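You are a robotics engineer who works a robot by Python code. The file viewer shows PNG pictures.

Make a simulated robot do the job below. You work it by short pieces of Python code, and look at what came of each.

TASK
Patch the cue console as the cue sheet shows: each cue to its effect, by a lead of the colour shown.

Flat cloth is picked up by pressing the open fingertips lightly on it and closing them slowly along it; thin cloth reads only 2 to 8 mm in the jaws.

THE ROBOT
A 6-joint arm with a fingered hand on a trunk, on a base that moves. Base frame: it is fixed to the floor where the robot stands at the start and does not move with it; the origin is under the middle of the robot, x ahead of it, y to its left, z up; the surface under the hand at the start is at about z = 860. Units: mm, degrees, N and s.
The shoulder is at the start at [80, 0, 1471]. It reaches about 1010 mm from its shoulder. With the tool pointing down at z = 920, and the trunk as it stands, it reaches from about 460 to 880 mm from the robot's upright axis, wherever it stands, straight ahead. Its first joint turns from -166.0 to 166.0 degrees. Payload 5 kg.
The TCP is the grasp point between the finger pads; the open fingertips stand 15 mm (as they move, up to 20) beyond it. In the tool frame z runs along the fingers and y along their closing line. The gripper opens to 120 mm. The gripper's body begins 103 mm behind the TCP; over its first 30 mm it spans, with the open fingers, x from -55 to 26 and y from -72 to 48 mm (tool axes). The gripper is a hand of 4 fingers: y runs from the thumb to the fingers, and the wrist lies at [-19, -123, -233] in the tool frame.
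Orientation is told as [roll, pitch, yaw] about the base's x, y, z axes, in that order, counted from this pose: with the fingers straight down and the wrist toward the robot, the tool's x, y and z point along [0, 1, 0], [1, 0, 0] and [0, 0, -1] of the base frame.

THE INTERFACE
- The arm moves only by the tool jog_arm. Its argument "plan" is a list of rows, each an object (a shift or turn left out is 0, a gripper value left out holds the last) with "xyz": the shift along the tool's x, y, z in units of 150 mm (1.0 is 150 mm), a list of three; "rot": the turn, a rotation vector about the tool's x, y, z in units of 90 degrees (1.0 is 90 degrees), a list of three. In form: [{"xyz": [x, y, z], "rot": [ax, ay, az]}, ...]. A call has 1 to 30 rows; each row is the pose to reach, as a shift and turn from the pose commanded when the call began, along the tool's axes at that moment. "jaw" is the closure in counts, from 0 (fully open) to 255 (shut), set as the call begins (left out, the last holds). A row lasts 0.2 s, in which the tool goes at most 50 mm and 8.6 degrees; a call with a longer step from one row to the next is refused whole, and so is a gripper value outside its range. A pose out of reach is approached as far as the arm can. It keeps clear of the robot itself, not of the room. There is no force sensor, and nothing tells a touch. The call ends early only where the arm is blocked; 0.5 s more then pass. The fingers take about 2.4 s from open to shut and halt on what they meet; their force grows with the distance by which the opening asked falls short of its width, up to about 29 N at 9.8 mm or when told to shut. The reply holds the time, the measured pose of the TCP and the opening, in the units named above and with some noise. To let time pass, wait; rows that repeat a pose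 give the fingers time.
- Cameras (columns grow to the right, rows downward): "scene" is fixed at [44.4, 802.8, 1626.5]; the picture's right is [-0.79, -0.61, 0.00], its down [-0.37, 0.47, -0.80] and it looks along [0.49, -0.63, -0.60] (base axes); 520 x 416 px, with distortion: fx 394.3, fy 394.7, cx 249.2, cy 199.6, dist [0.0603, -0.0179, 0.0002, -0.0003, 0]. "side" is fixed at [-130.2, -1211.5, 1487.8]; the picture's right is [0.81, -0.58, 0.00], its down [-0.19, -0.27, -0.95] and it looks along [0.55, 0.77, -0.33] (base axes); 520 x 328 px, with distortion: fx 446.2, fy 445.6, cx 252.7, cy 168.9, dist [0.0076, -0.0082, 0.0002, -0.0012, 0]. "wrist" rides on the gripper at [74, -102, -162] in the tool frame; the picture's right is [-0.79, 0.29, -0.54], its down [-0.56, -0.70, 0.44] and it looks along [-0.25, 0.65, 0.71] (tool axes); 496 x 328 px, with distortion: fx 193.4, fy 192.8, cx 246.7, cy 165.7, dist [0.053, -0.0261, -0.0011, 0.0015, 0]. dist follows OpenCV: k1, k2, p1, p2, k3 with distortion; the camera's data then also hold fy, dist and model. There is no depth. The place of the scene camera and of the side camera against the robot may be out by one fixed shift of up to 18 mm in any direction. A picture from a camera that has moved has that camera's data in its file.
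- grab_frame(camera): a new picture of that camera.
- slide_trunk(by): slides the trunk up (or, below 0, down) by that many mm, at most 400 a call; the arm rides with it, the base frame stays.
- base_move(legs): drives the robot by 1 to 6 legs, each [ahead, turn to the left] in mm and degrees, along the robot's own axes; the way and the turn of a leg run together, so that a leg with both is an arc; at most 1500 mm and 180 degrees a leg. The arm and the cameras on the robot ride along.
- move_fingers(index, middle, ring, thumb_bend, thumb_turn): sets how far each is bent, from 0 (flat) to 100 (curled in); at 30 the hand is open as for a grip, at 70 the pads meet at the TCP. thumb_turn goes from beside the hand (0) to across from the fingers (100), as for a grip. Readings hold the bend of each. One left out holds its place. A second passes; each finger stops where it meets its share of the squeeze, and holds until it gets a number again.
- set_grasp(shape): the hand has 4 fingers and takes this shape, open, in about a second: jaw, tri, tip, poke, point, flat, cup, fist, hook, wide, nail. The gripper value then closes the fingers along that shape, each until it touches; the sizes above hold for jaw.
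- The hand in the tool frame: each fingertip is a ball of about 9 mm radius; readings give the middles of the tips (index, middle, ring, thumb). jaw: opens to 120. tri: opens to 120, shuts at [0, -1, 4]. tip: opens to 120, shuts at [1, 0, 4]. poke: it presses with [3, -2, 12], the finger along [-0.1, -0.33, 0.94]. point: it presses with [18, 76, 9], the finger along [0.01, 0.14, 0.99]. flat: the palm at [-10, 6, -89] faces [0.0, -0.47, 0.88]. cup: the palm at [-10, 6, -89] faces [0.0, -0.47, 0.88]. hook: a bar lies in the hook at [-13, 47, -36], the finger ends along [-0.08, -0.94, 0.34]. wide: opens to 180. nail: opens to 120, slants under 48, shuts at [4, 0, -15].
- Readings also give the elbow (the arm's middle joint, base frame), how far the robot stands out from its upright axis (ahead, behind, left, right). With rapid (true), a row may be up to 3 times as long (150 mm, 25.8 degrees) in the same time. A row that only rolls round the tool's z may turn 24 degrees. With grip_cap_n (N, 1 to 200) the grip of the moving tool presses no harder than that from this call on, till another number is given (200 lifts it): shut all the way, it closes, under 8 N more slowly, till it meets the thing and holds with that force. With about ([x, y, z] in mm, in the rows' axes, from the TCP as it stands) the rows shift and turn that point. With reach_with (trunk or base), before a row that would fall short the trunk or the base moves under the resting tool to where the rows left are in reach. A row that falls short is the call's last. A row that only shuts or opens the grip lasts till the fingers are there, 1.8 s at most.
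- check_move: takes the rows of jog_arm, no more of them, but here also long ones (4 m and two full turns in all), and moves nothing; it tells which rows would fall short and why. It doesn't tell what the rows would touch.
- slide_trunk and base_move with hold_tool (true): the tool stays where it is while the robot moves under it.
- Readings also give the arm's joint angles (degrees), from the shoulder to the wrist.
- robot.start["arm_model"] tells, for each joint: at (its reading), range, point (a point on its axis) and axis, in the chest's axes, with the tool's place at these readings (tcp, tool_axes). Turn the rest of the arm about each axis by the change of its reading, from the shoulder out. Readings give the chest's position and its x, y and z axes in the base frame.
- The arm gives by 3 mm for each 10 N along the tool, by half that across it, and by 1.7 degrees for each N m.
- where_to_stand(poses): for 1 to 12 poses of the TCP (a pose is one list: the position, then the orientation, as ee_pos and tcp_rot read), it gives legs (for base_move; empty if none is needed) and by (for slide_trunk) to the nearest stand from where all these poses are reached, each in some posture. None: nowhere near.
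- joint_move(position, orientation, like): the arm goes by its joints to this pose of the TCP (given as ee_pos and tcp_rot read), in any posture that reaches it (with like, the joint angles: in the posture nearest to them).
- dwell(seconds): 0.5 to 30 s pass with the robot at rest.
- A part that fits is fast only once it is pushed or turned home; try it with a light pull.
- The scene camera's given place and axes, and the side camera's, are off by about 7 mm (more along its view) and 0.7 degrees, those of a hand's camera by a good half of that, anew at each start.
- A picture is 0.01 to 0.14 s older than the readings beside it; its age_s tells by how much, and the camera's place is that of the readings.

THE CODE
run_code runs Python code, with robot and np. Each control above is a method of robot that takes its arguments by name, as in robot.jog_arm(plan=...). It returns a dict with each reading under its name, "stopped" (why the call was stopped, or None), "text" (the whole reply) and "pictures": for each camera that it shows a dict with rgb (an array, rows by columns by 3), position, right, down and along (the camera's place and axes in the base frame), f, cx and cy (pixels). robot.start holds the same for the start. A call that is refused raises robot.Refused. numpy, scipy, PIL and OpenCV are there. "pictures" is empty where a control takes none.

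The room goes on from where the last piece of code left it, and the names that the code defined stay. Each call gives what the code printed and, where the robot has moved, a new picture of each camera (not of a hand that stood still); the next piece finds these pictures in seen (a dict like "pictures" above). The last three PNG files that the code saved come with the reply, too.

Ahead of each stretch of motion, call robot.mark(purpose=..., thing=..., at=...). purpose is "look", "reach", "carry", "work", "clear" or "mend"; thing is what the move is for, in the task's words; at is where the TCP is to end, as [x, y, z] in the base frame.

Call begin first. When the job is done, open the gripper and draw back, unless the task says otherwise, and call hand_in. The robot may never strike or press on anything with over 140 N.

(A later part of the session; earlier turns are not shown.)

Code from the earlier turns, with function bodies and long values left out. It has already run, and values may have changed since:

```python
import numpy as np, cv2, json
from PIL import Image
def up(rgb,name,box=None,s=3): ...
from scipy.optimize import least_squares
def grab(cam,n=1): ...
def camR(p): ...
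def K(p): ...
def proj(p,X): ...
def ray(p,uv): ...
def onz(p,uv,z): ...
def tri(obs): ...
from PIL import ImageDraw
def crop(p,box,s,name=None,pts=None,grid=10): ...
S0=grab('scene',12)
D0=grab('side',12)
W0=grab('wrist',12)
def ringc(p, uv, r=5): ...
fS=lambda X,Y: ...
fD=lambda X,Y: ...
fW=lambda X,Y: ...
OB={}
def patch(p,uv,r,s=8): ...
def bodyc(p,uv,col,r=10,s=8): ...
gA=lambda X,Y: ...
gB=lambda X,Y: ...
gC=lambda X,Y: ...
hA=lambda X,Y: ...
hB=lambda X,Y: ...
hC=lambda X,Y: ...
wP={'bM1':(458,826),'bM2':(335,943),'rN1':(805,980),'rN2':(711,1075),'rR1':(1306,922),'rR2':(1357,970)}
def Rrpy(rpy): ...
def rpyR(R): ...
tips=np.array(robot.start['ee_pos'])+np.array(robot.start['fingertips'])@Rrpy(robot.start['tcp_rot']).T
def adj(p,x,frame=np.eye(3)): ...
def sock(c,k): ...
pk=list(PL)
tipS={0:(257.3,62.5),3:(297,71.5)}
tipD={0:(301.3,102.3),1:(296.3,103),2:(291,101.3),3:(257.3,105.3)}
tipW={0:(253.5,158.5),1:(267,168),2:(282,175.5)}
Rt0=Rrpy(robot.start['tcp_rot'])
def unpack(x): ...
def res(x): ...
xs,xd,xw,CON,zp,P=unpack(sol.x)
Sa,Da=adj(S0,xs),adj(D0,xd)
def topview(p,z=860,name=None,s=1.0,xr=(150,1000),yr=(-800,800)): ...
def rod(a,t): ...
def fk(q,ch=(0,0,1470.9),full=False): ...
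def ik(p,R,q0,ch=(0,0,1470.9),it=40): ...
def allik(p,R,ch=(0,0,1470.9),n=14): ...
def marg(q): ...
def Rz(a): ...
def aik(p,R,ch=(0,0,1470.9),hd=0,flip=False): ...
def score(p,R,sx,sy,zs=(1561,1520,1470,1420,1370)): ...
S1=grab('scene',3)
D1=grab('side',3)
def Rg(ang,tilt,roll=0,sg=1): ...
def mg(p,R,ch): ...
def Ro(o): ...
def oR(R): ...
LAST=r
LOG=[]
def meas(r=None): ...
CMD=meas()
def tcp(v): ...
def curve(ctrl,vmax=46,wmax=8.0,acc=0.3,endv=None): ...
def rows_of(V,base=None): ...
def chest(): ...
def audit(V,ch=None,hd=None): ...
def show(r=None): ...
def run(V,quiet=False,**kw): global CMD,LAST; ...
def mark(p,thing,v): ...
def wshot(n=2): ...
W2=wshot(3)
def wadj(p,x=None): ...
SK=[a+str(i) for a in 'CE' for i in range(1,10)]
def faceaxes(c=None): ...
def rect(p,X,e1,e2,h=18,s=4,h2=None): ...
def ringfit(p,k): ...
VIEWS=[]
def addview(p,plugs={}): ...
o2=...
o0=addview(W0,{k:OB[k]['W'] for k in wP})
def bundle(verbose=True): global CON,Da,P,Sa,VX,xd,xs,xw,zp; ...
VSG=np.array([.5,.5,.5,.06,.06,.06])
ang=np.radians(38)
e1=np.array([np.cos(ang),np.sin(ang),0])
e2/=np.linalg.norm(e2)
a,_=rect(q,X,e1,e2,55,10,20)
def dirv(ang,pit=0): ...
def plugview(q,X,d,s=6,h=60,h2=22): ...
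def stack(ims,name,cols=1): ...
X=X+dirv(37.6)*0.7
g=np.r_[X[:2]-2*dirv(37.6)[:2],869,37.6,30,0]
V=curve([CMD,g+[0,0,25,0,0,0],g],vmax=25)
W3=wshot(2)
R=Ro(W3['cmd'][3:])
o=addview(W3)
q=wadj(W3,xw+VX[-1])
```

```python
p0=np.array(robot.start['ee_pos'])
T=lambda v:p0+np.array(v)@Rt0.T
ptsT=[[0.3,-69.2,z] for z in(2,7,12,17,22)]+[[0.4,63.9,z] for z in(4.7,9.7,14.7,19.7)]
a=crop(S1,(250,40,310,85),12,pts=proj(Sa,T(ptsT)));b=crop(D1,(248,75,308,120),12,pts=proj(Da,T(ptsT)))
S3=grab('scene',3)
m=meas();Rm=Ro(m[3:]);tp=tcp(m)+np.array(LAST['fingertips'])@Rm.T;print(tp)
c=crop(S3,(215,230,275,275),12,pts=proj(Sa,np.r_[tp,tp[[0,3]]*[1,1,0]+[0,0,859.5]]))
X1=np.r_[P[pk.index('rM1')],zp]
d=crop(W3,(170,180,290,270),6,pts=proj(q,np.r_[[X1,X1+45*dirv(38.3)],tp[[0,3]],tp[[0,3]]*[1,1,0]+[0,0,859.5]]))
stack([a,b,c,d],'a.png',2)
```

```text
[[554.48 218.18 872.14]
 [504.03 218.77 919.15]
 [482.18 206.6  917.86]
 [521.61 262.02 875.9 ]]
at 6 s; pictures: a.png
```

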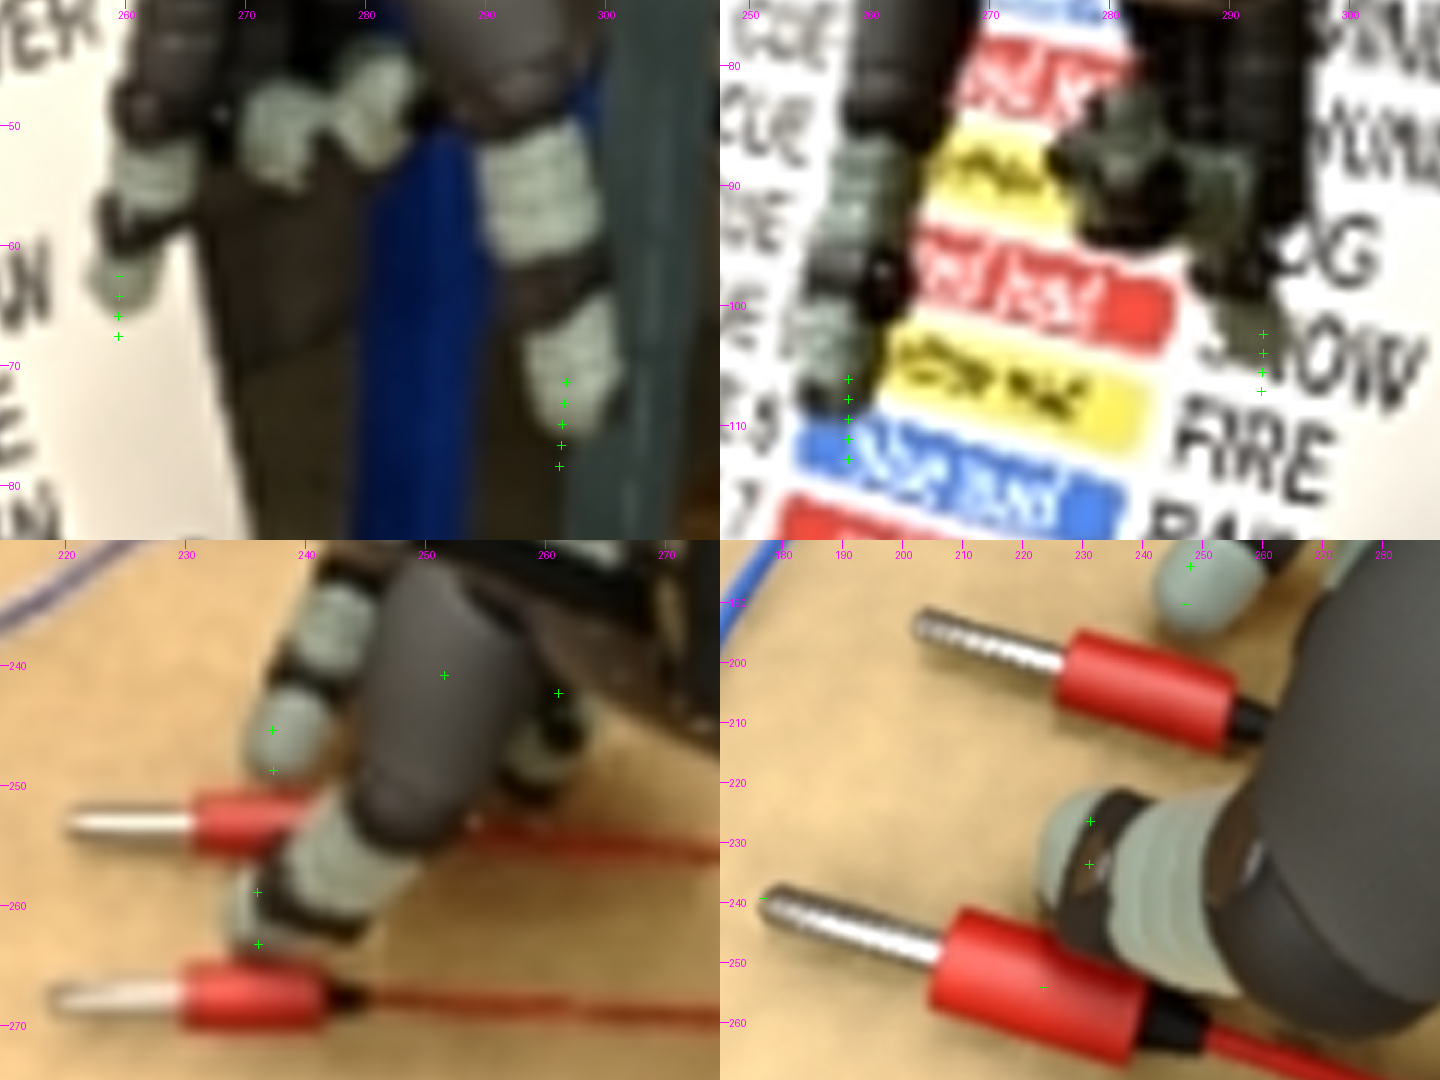

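```python
print(LOG[-2][1]['fingertips'],LOG[-1][1]['fingertips'],LOG[-1][1]['bend'])
g2=CMD+[0,-1.2,3.5,0,0,0]
mark('reach','red lead plug for CUE 2',g2)
r=run([g2,g2,g2,g2,g2,g2],jaw=255,grip_cap_n=12)
print(r['fingertips'],r['bend'])
W4=wshot(2);S4=grab('scene',3)
R=Ro(W4['cmd'][3:]);print(R.T@(W4['position']-tcp(W4['cmd'])))
q=wadj(W4)
stack([crop(W4,(180,160,300,260),6,pts=proj(q,[X,X+45*dirv(37.6)])),crop(S4,(215,228,275,278),12,pts=proj(Sa,[X,X+45*dirv(37.6)]))],'a.png',2)
```

```text
[[-0.5, 27.1, 5.4], [-11.0, -4.1, -55.2], [-33.0, -7.7, -66.6], [-0.1, -27.7, 3.5]] [[-0.5, 27.1, 5.4], [-11.0, -4.1, -55.2], [-33.0, -7.7, -66.6], [1.8, -27.7, 2.5]] [58.0, 93.0, 95.0, 58.0, 100.0]
t 7.4 stop None pose [537.5 237.1 872.7  37.3  30.1   0. ] err [-1.3  1.4  0.2 -0.3  0.1  0. ] w 10.7 tips [1.2, 13.6, 5.0] [0.2, -14.7, 3.8] chz 1471.3
[[1.2, 13.6, 5.0], [-11.1, -4.6, -56.7], [-33.0, -7.7, -66.6], [0.2, -14.7, 3.8]] [66.0, 93.0, 95.0, 67.0, 100.0]
[  75.79 -103.45 -161.53]
at 7 s; pictures: scene, wrist, side, a.png
```

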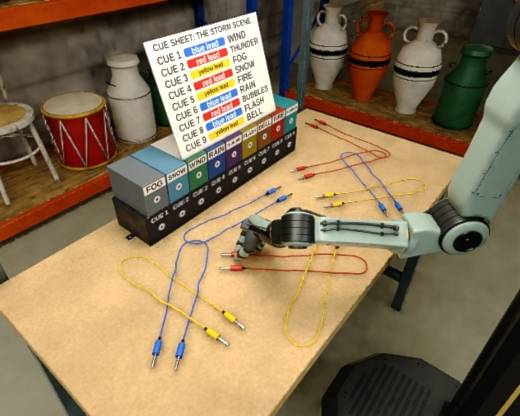

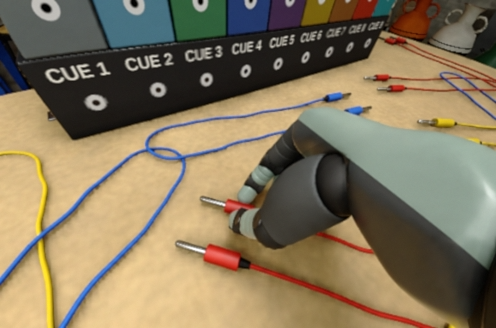

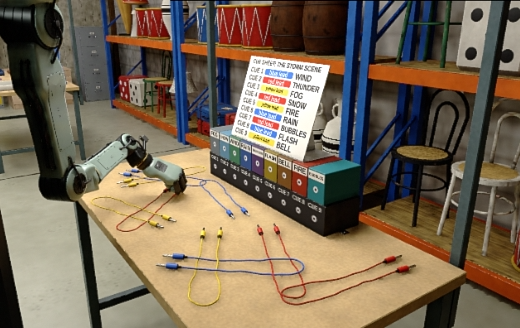

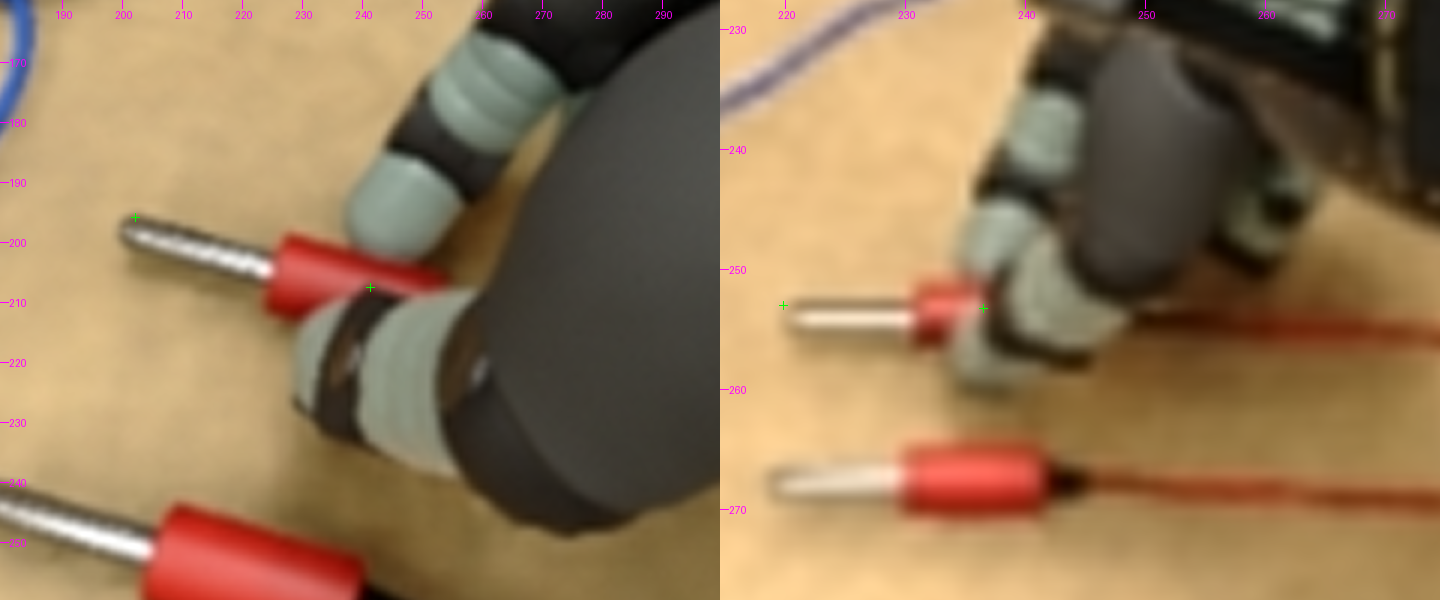

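```python
nrm,ey,ez=faceaxes();HEAD=CON[4]
pi=np.r_[sock(CON,'C2')-72*nrm+[0,0,6],HEAD,30,0]
mark('carry','red lead plug to CUE 2',pi)
V=curve([CMD,CMD+[0,0,55,0,0,0],pi+[-55,0,30,5,0,0],pi],vmax=35);print(audit(V))
r=run(V)
W5=wshot(3);S5=grab('scene',4);D5=grab('side',4)
o=addview(W5);print(list(o));bundle()
q=wadj(W5,xw+VX[-1])
X=CMD[:3]+2*nrm-[0,0,6]
stack([crop(W5,(150,160,280,250),5.5,pts=proj(q,[sock(CON,'C2')])),plugview(q,X,nrm),plugview(Sa|{'rgb':S5['rgb']},X,nrm),plugview(Da|{'rgb':D5['rgb']},X,nrm)],'a.png',2)
```

```text
rows 8 margin 19 elbowbend 57 maxstep 11 elbow z 1064 gap 74 qend [-39.  32.  57. -46. -94. 139.]
t 9.5 stop None pose [671.8 244.2 909.8  -1.2  30.   -0.1] err [-0.8  2.   0.5 -0.1 -0.  -0.1] w 0.1 tips [4.5, 7.0, 4.3] [0.2, -5.8, 1.9] chz 1471.3
['C1', 'C2', 'C3', 'C4', 'E2', 'E3', 'E4']
cost 59.1 303 
xw [-2.82  1.69  3.39 -0.21 -0.18  0.07] [1.01 0.99 1.28 0.07 0.07 0.12] 
CON [741.89  11.74 902.42 997.6   -1.    76.28] zp 865.65 [0.78 0.79 1.38 1.29 0.12 0.16 1.46] 
VX [[-0.4   0.07  0.15 -0.02 -0.07 -0.03]
 [ 0.2  -0.59  0.13  0.05  0.04  0.03]
 [-0.14  0.61  0.   -0.05 -0.    0.  ]]
at 10 s; pictures: scene, wrist, side, a.png
```

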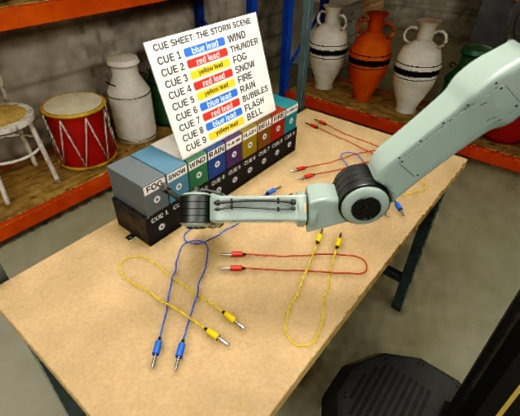

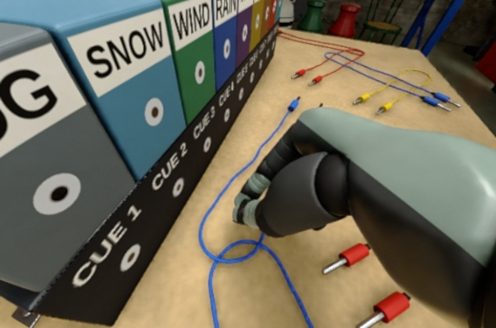

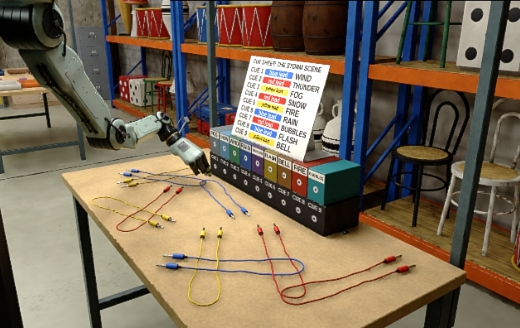

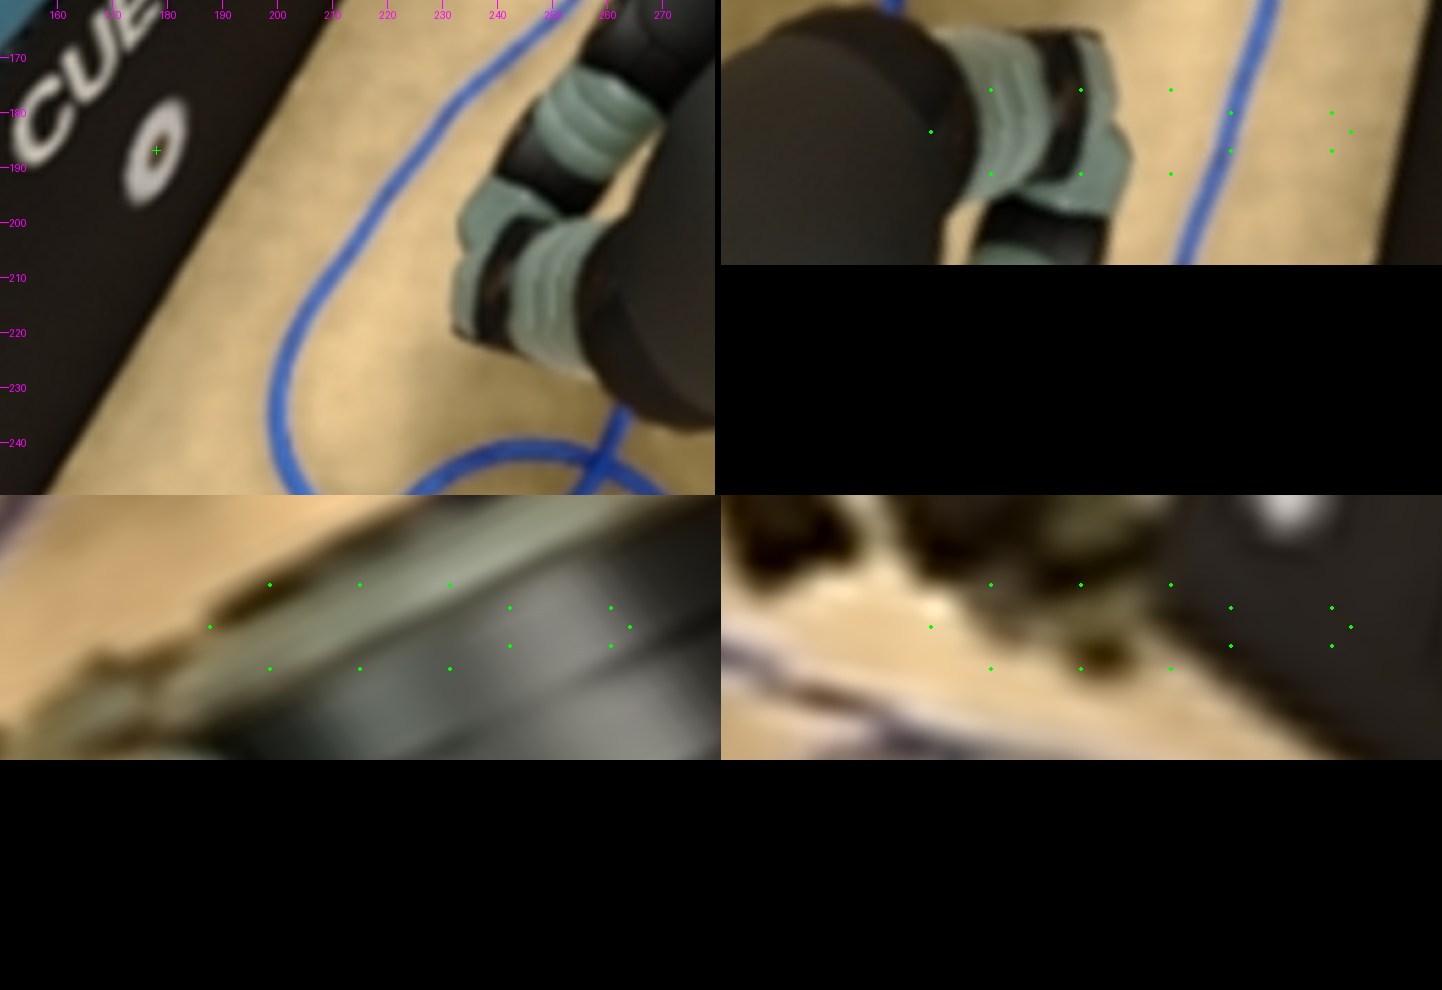

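```python
robot.mark(purpose='mend',thing='red lead plug for CUE 2',at=[538,237,900])
LAST=robot.set_grasp(shape='nail');show();print(LAST['fingertips'],LAST['bend'])
a=crop(S1,(280,0,330,35),14,pts=proj(Sa,W0['position']));b=crop(D1,(240,15,290,50),14,pts=proj(Da,W0['position']))
D6=grab('side',3);S6=grab('scene',3)
c=crop(D6,(160,115,225,180),8,pts=proj(Da,W5['position']));d=crop(S6,(150,175,225,240),8,pts=proj(Sa,W5['position']))
stack([a,b,c,d],'a.png',2)
```

```text
t 11.1 stop None pose [671.6 244.1 909.6  -1.1  30.   -0.1] err [-1.   1.9  0.3 -0.   0.  -0.1] w 110.6 tips [0.0, 59.9, 5.5] [0.4, -63.8, 3.7] chz 1471.3
[[0.0, 59.9, 5.5], [-11.3, -4.1, -56.1], [-33.3, -7.3, -66.1], [0.4, -63.8, 3.7]] [33.0, 93.0, 95.0, 34.0, 98.0]
at 12 s; pictures: scene, wrist, side, a.png
```

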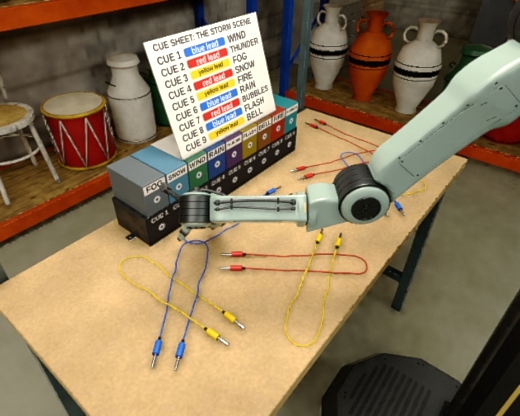

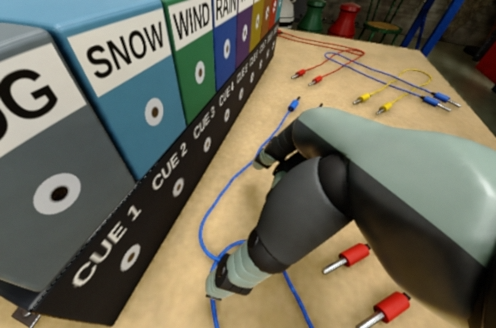

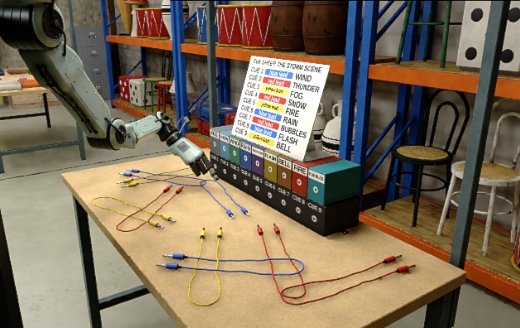

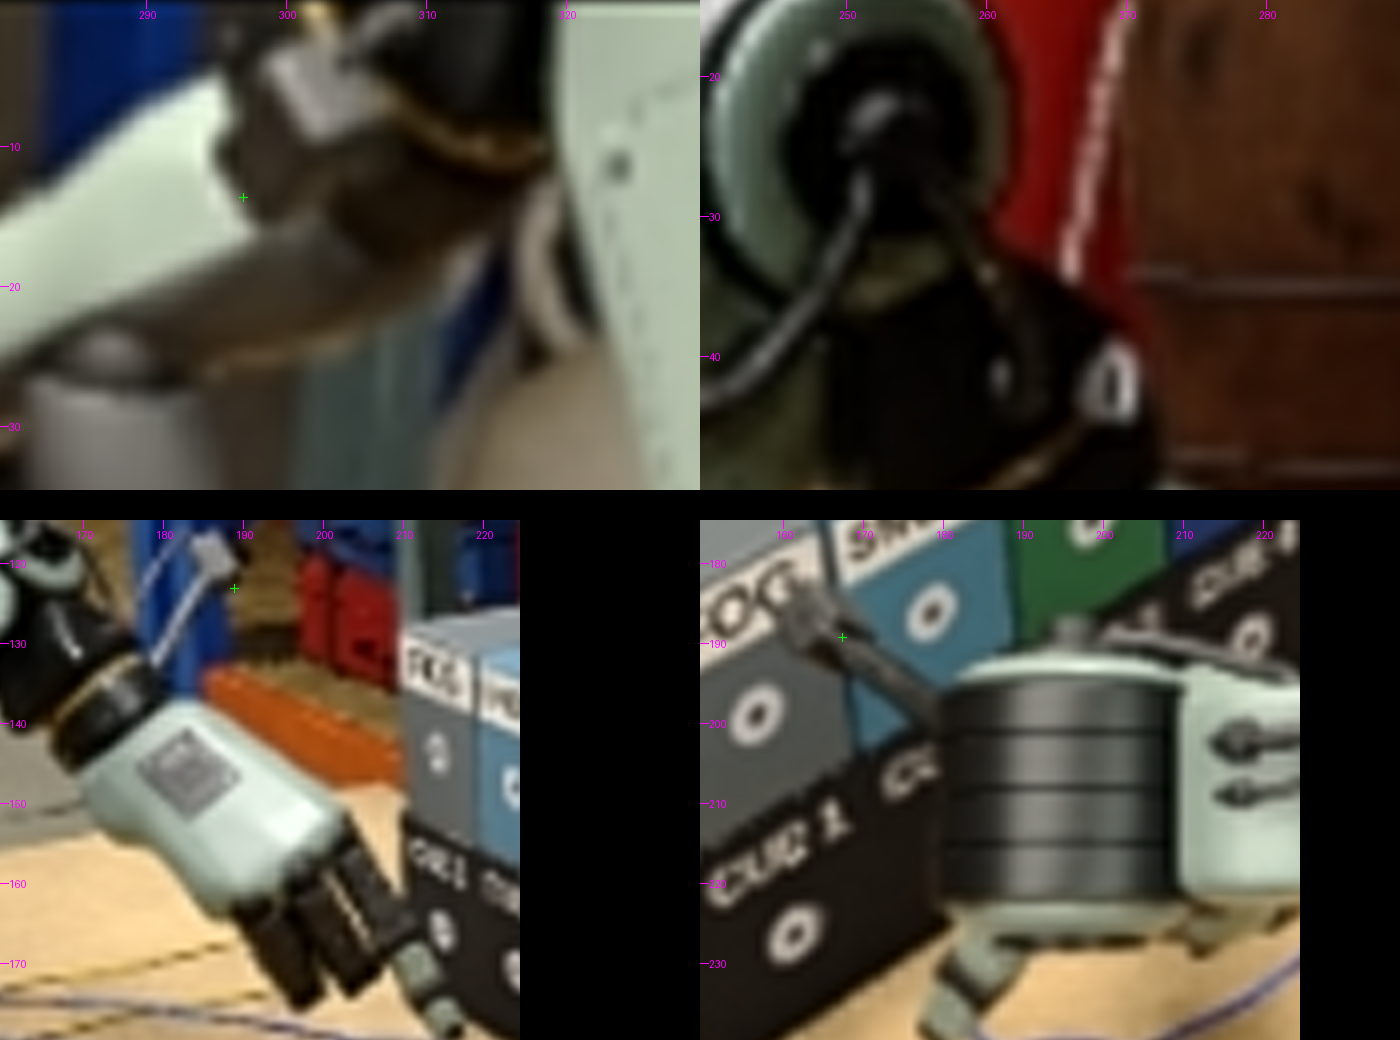

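```python
X=np.r_[P[pk.index('rM2')],zp]
g=np.r_[X[:2]-2*dirv(37.6)[:2],865,37.6,25,0]
pre=g.copy();pre[:3]-=Ro(g[3:])[:,2]*35
V=curve([CMD,CMD+[-50,0,15,5,0,0],pre+[0,0,30,0,0,0],pre]);print(audit(V))
mark('mend','red lead plug for CUE 2',g)
r=run(V,jaw=196);print(r['fingertips'],r['bend'])
W6=wshot(2);S6=grab('scene',3);D6=grab('side',3);o=addview(W6);bundle()
q=wadj(W6,xw+VX[-1]);X=np.r_[P[pk.index('rM2')],zp]
m=meas();Rm=Ro(m[3:]);tp=(tcp(m)+np.array(LAST['fingertips'])@Rm.T)[[0,3]];print(tp)
stack([crop(W6,(190,150,310,250),6,pts=proj(q,np.r_[[X,X+45*dirv(37.6)],tp])),crop(S6,(212,215,272,265),12,pts=proj(Sa,np.r_[[X,X+45*dirv(37.6)],tp]))],'a.png',2)
```

```text
rows 8 margin 19 elbowbend 63 maxstep 10 elbow z 1064 gap 87 qend [-42.  -0. 103. -39. -83. 101.]
t 13.7 stop None pose [527.4 226.7 898.3  37.4  24.8  -0.1] err [-0.6  0.   1.6 -0.2 -0.2 -0.1] w 30.5 tips [3.9, 22.7, -15.1] [2.8, -25.8, -15.4] chz 1471.3
[[3.9, 22.7, -15.1], [-11.3, -4.1, -56.1], [-33.1, -7.8, -65.3], [2.8, -25.8, -15.4]] [71.0, 93.0, 95.0, 48.0, 100.0]
cost 62.1 329 
xw [-2.61  1.78  3.48 -0.21 -0.19  0.12] [0.98 0.93 1.26 0.06 0.06 0.12] 
CON [741.94  11.97 902.6  997.75  -1.03  76.24] zp 865.86 [0.73 0.78 1.39 1.31 0.13 0.16 1.47] 
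VX [[ 0.46 -0.65  0.09  0.04  0.04  0.01]
 [-0.    0.41 -0.07 -0.06  0.   -0.01]
 [-0.93  0.15  0.22  0.02 -0.02  0.07]]
[[537.25 205.69 917.08]
 [506.9  243.54 916.81]]
at 14 s; pictures: scene, wrist, side, a.png
```

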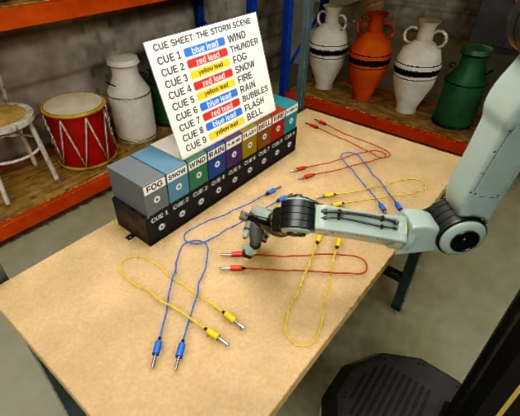

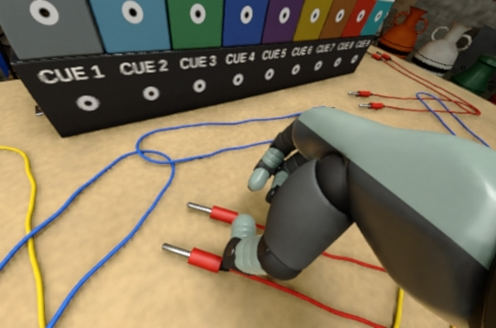

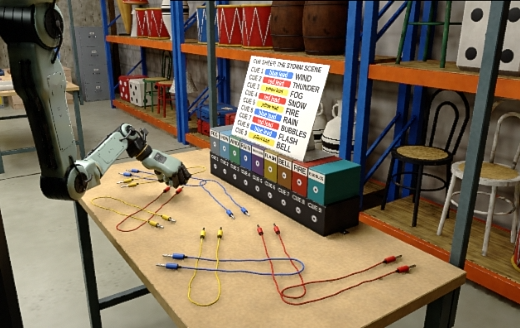

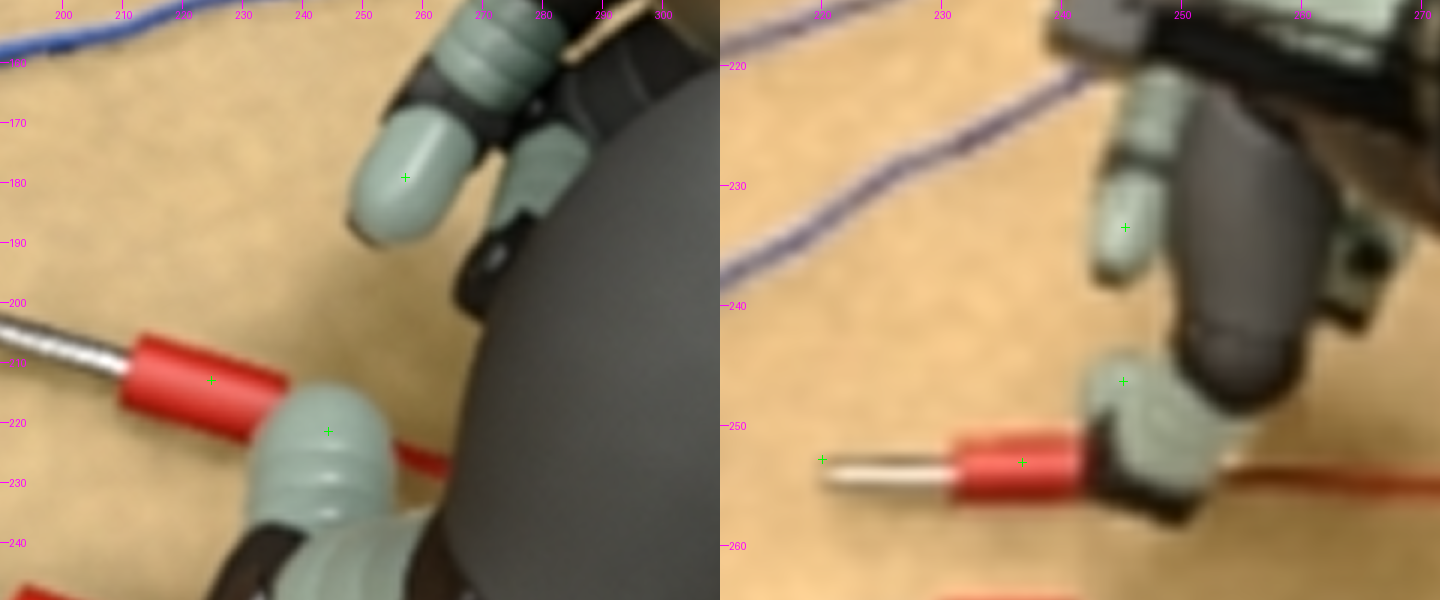

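```python
Tm=lambda v:tcp(m)+np.array(v,float)@Rm.T
grid=[[3,y,z] for y in(-65,-45,-25,0,25,45) for z in(-35,-15,-5)]
a=crop(W6,(205,140,325,290),5,pts=proj(q,Tm(grid)))
b=crop(S6,(225,205,275,265),12.5,pts=proj(Sa,Tm(grid)))
c=crop(D6,(155,155,200,200),14,pts=proj(Da,Tm(LAST['fingertips'])))
ptsT=[[x,25,z] for x in(-12,-38) for z in(-50,-40,-30,-20)]
d=crop(D1,(265,72,305,112),15,pts=proj(Da,T(ptsT)))
stack([a,b,c,d],'a.png',2)
def tri_t(obs):
    X,e=tri(obs);return (Rm.T@(X-tcp(m))).round(1),np.round(e,1)
print(tri_t([(q,(250,189)),(Sa,(244,238.3))]),tri_t([(q,(244,214)),(Sa,(245,244))]))
```

```text
(array([ 2.6, 15.6, -3.9]), array([0.2, 0.2])) (array([  5.5, -20.9, -17.9]), array([1., 1.]))
at 14 s; pictures: a.png
```

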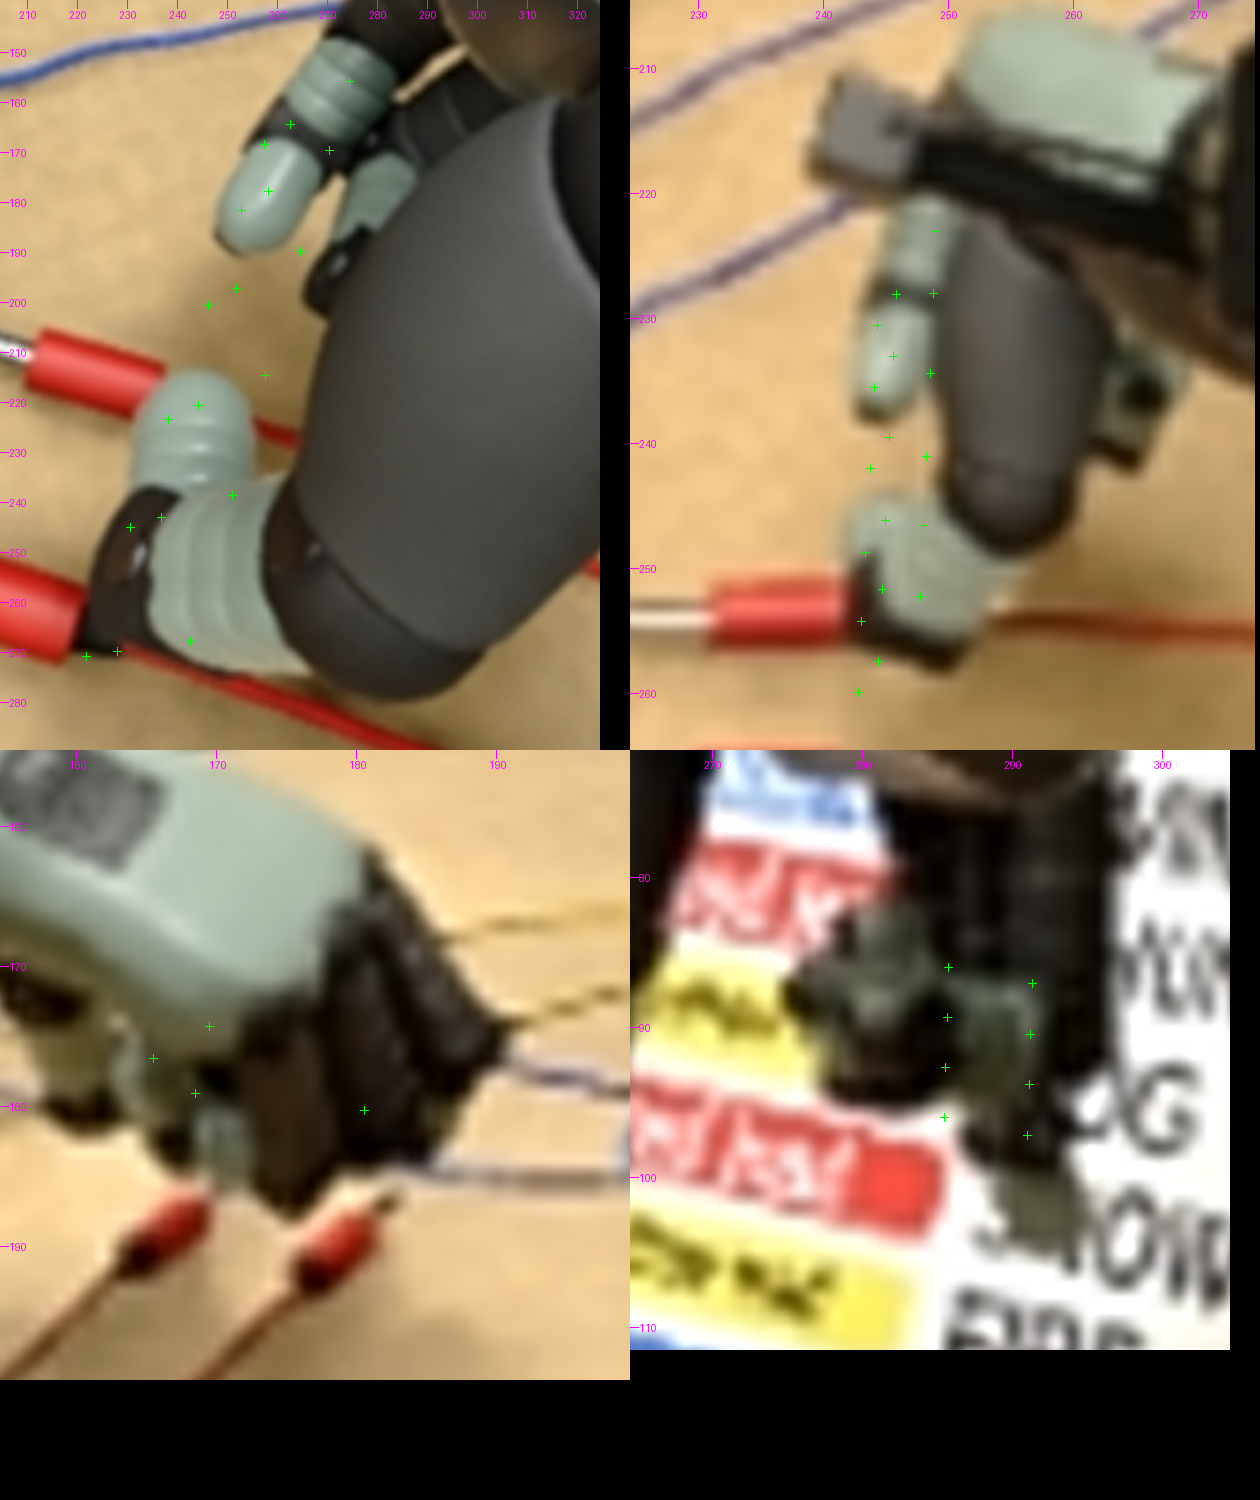

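```python
CMD[:3]+=[-0.6,1.4,0.4]
t_=tcp(CMD);PIN=np.array([3.4,-1.0,-11.0])
for p,_ in VIEWS: pass
CMD[:3]=t_+Ro(CMD[3:])@PIN
# ring knuckle height from the side picture
for x_,y_ in((-40,30),(-40,42)):
    zs=np.arange(-45,-10,0.5);uv=proj(Da,np.array([t_+Rm@[x_,y_,z] for z in zs]));i=np.argmin(np.abs(uv[:,1]-188.2));print(zs[i],uv[i])
print('console top',tri([(Sa,(164.6,173.7)),(Da,(219.2,131))]),'sheet',tri([(Sa,(182.2,159)),(Da,(231,134))]),tri([(Sa,(256,12)),(Da,(329.5,64.8))]),tri([(Sa,(275.3,109.3)),(Da,(302.7,161.3))]))
X=np.r_[P[pk.index('rM1')],zp];print(X)
plugview(q,X,dirv(38.4)).save('b.png')
g=np.r_[X[:2]-2*dirv(38.4)[:2],867.5,38.4,18,0]
V=curve([CMD,g+[-5,-4,42,0,1,0],g+[0,0,18,0,0,0],g],vmax=20);print(audit(V))
mark('mend','red lead plug for CUE 2',g)
r=run(V);print(r['fingertips'])
W7=wshot(2);S7=grab('scene',3);q=wadj(W7)
R=Ro(W7['cmd'][3:]);print(R.T@(W7['position']-tcp(W7['cmd'])))
stack([crop(W7,(190,150,310,250),6,pts=proj(q,[X,X+45*dirv(38.4)])),crop(S7,(212,235,272,285),12,pts=proj(Sa,[X,X+45*dirv(38.4)]))],'a.png',2)
```

```text
-20.0 [177.3  188.21]
-22.0 [180.21 188.18]
console top (array([ 748.92,  278.43, 1057.29]), [0.6803729962583182, 0.6803729962581535]) sheet (array([ 758.76,  205.13, 1061.07]), [1.6160668468594235, 1.6160668468592114]) (array([ 841.17, -217.95, 1348.74]), [0.7276783731159354, 0.7276783731157196]) (array([ 751.63, -215.96, 1062.17]), [0.08897227562362182, 0.08897227562316073])
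[509.28 278.8  865.86]
rows 7 margin 26 elbowbend 90 maxstep 3 elbow z 1065 gap 198 qend [-48.   6.  90. -40. -87. 105.]
t 15.6 stop None pose [511.2 275.3 866.6  38.1  18.    0. ] err [ 3.4 -2.3 -0.9 -0.3  0.   0. ] w 26.9 tips [3.8, 23.0, -14.2] [3.1, -22.9, -17.1] chz 1471.3
[[3.8, 23.0, -14.2], [-11.5, -3.4, -56.2], [-33.1, -7.8, -65.3], [3.1, -22.9, -17.1]]
[  74.45  -99.89 -160.67]
at 16 s; pictures: scene, wrist, side, b.png, a.png
```

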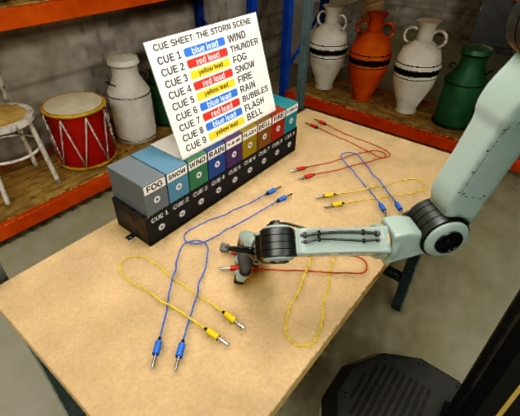

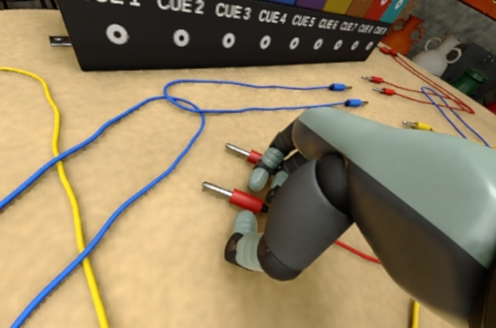

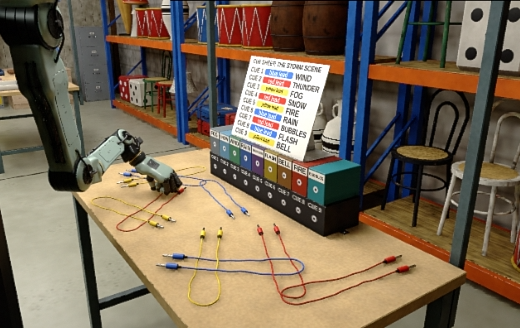

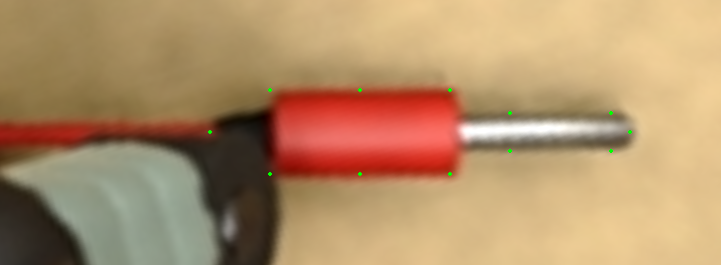

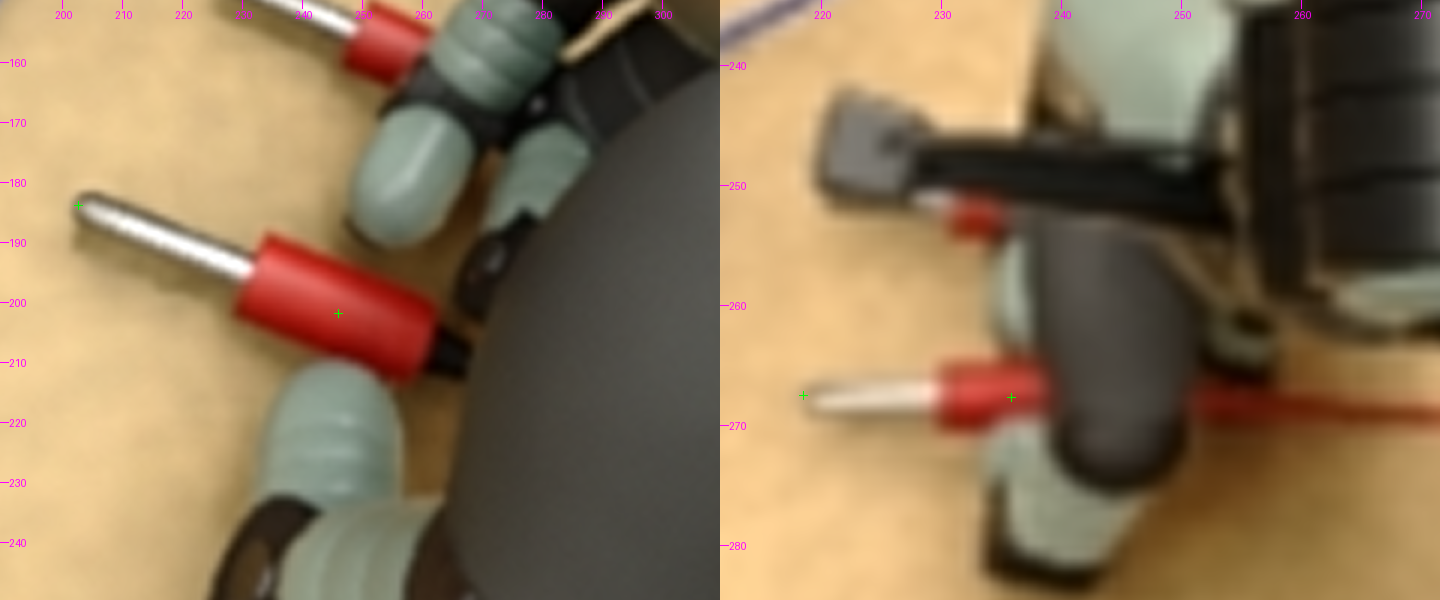

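```python
r=run([CMD.copy()],jaw=255,grip_cap_n=5);print(r['fingertips'],r['bend'])
W8=wshot(2)
mark('carry','red lead plug to CUE 2',CMD+[0,0,40,0,0,0])
r=run([CMD+[0,0,8*i,0,0,0] for i in range(1,6)]);print(r['fingertips'],r['bend'])
W9=wshot(2);S9=grab('scene',3);D9=grab('side',3)
stack([crop(W8,(190,150,310,250),6),crop(W9,(190,150,310,250),6),crop(S9,(212,225,272,275),12),crop(D9,(150,160,198,200),15)],'a.png',2)
```

```text
t 17.1 stop None pose [511.2 275.8 866.3  38.1  18.    0.1] err [ 3.5 -1.8 -1.2 -0.3  0.   0.1] w 10.1 tips [4.8, 11.1, -14.9] [3.0, -18.0, -17.2] chz 1471.3
[[4.8, 11.1, -14.9], [-11.1, -3.7, -59.2], [-32.2, -8.4, -67.9], [3.0, -18.0, -17.2]] [74.0, 95.0, 97.0, 48.0, 100.0]
t 18.6 stop None pose [508.5 276.2 906.   38.1  18.    0.1] err [ 0.8 -1.4 -1.5 -0.3  0.   0.1] w 7.7 tips [4.7, 10.6, -14.1] [2.4, -17.1, -17.0] chz 1471.3
[[4.7, 10.6, -14.1], [-10.8, -3.3, -65.8], [-32.7, -5.6, -75.8], [2.4, -17.1, -17.0]] [74.0, 100.0, 100.0, 48.0, 100.0]
at 19 s; pictures: scene, wrist, side, a.png
```

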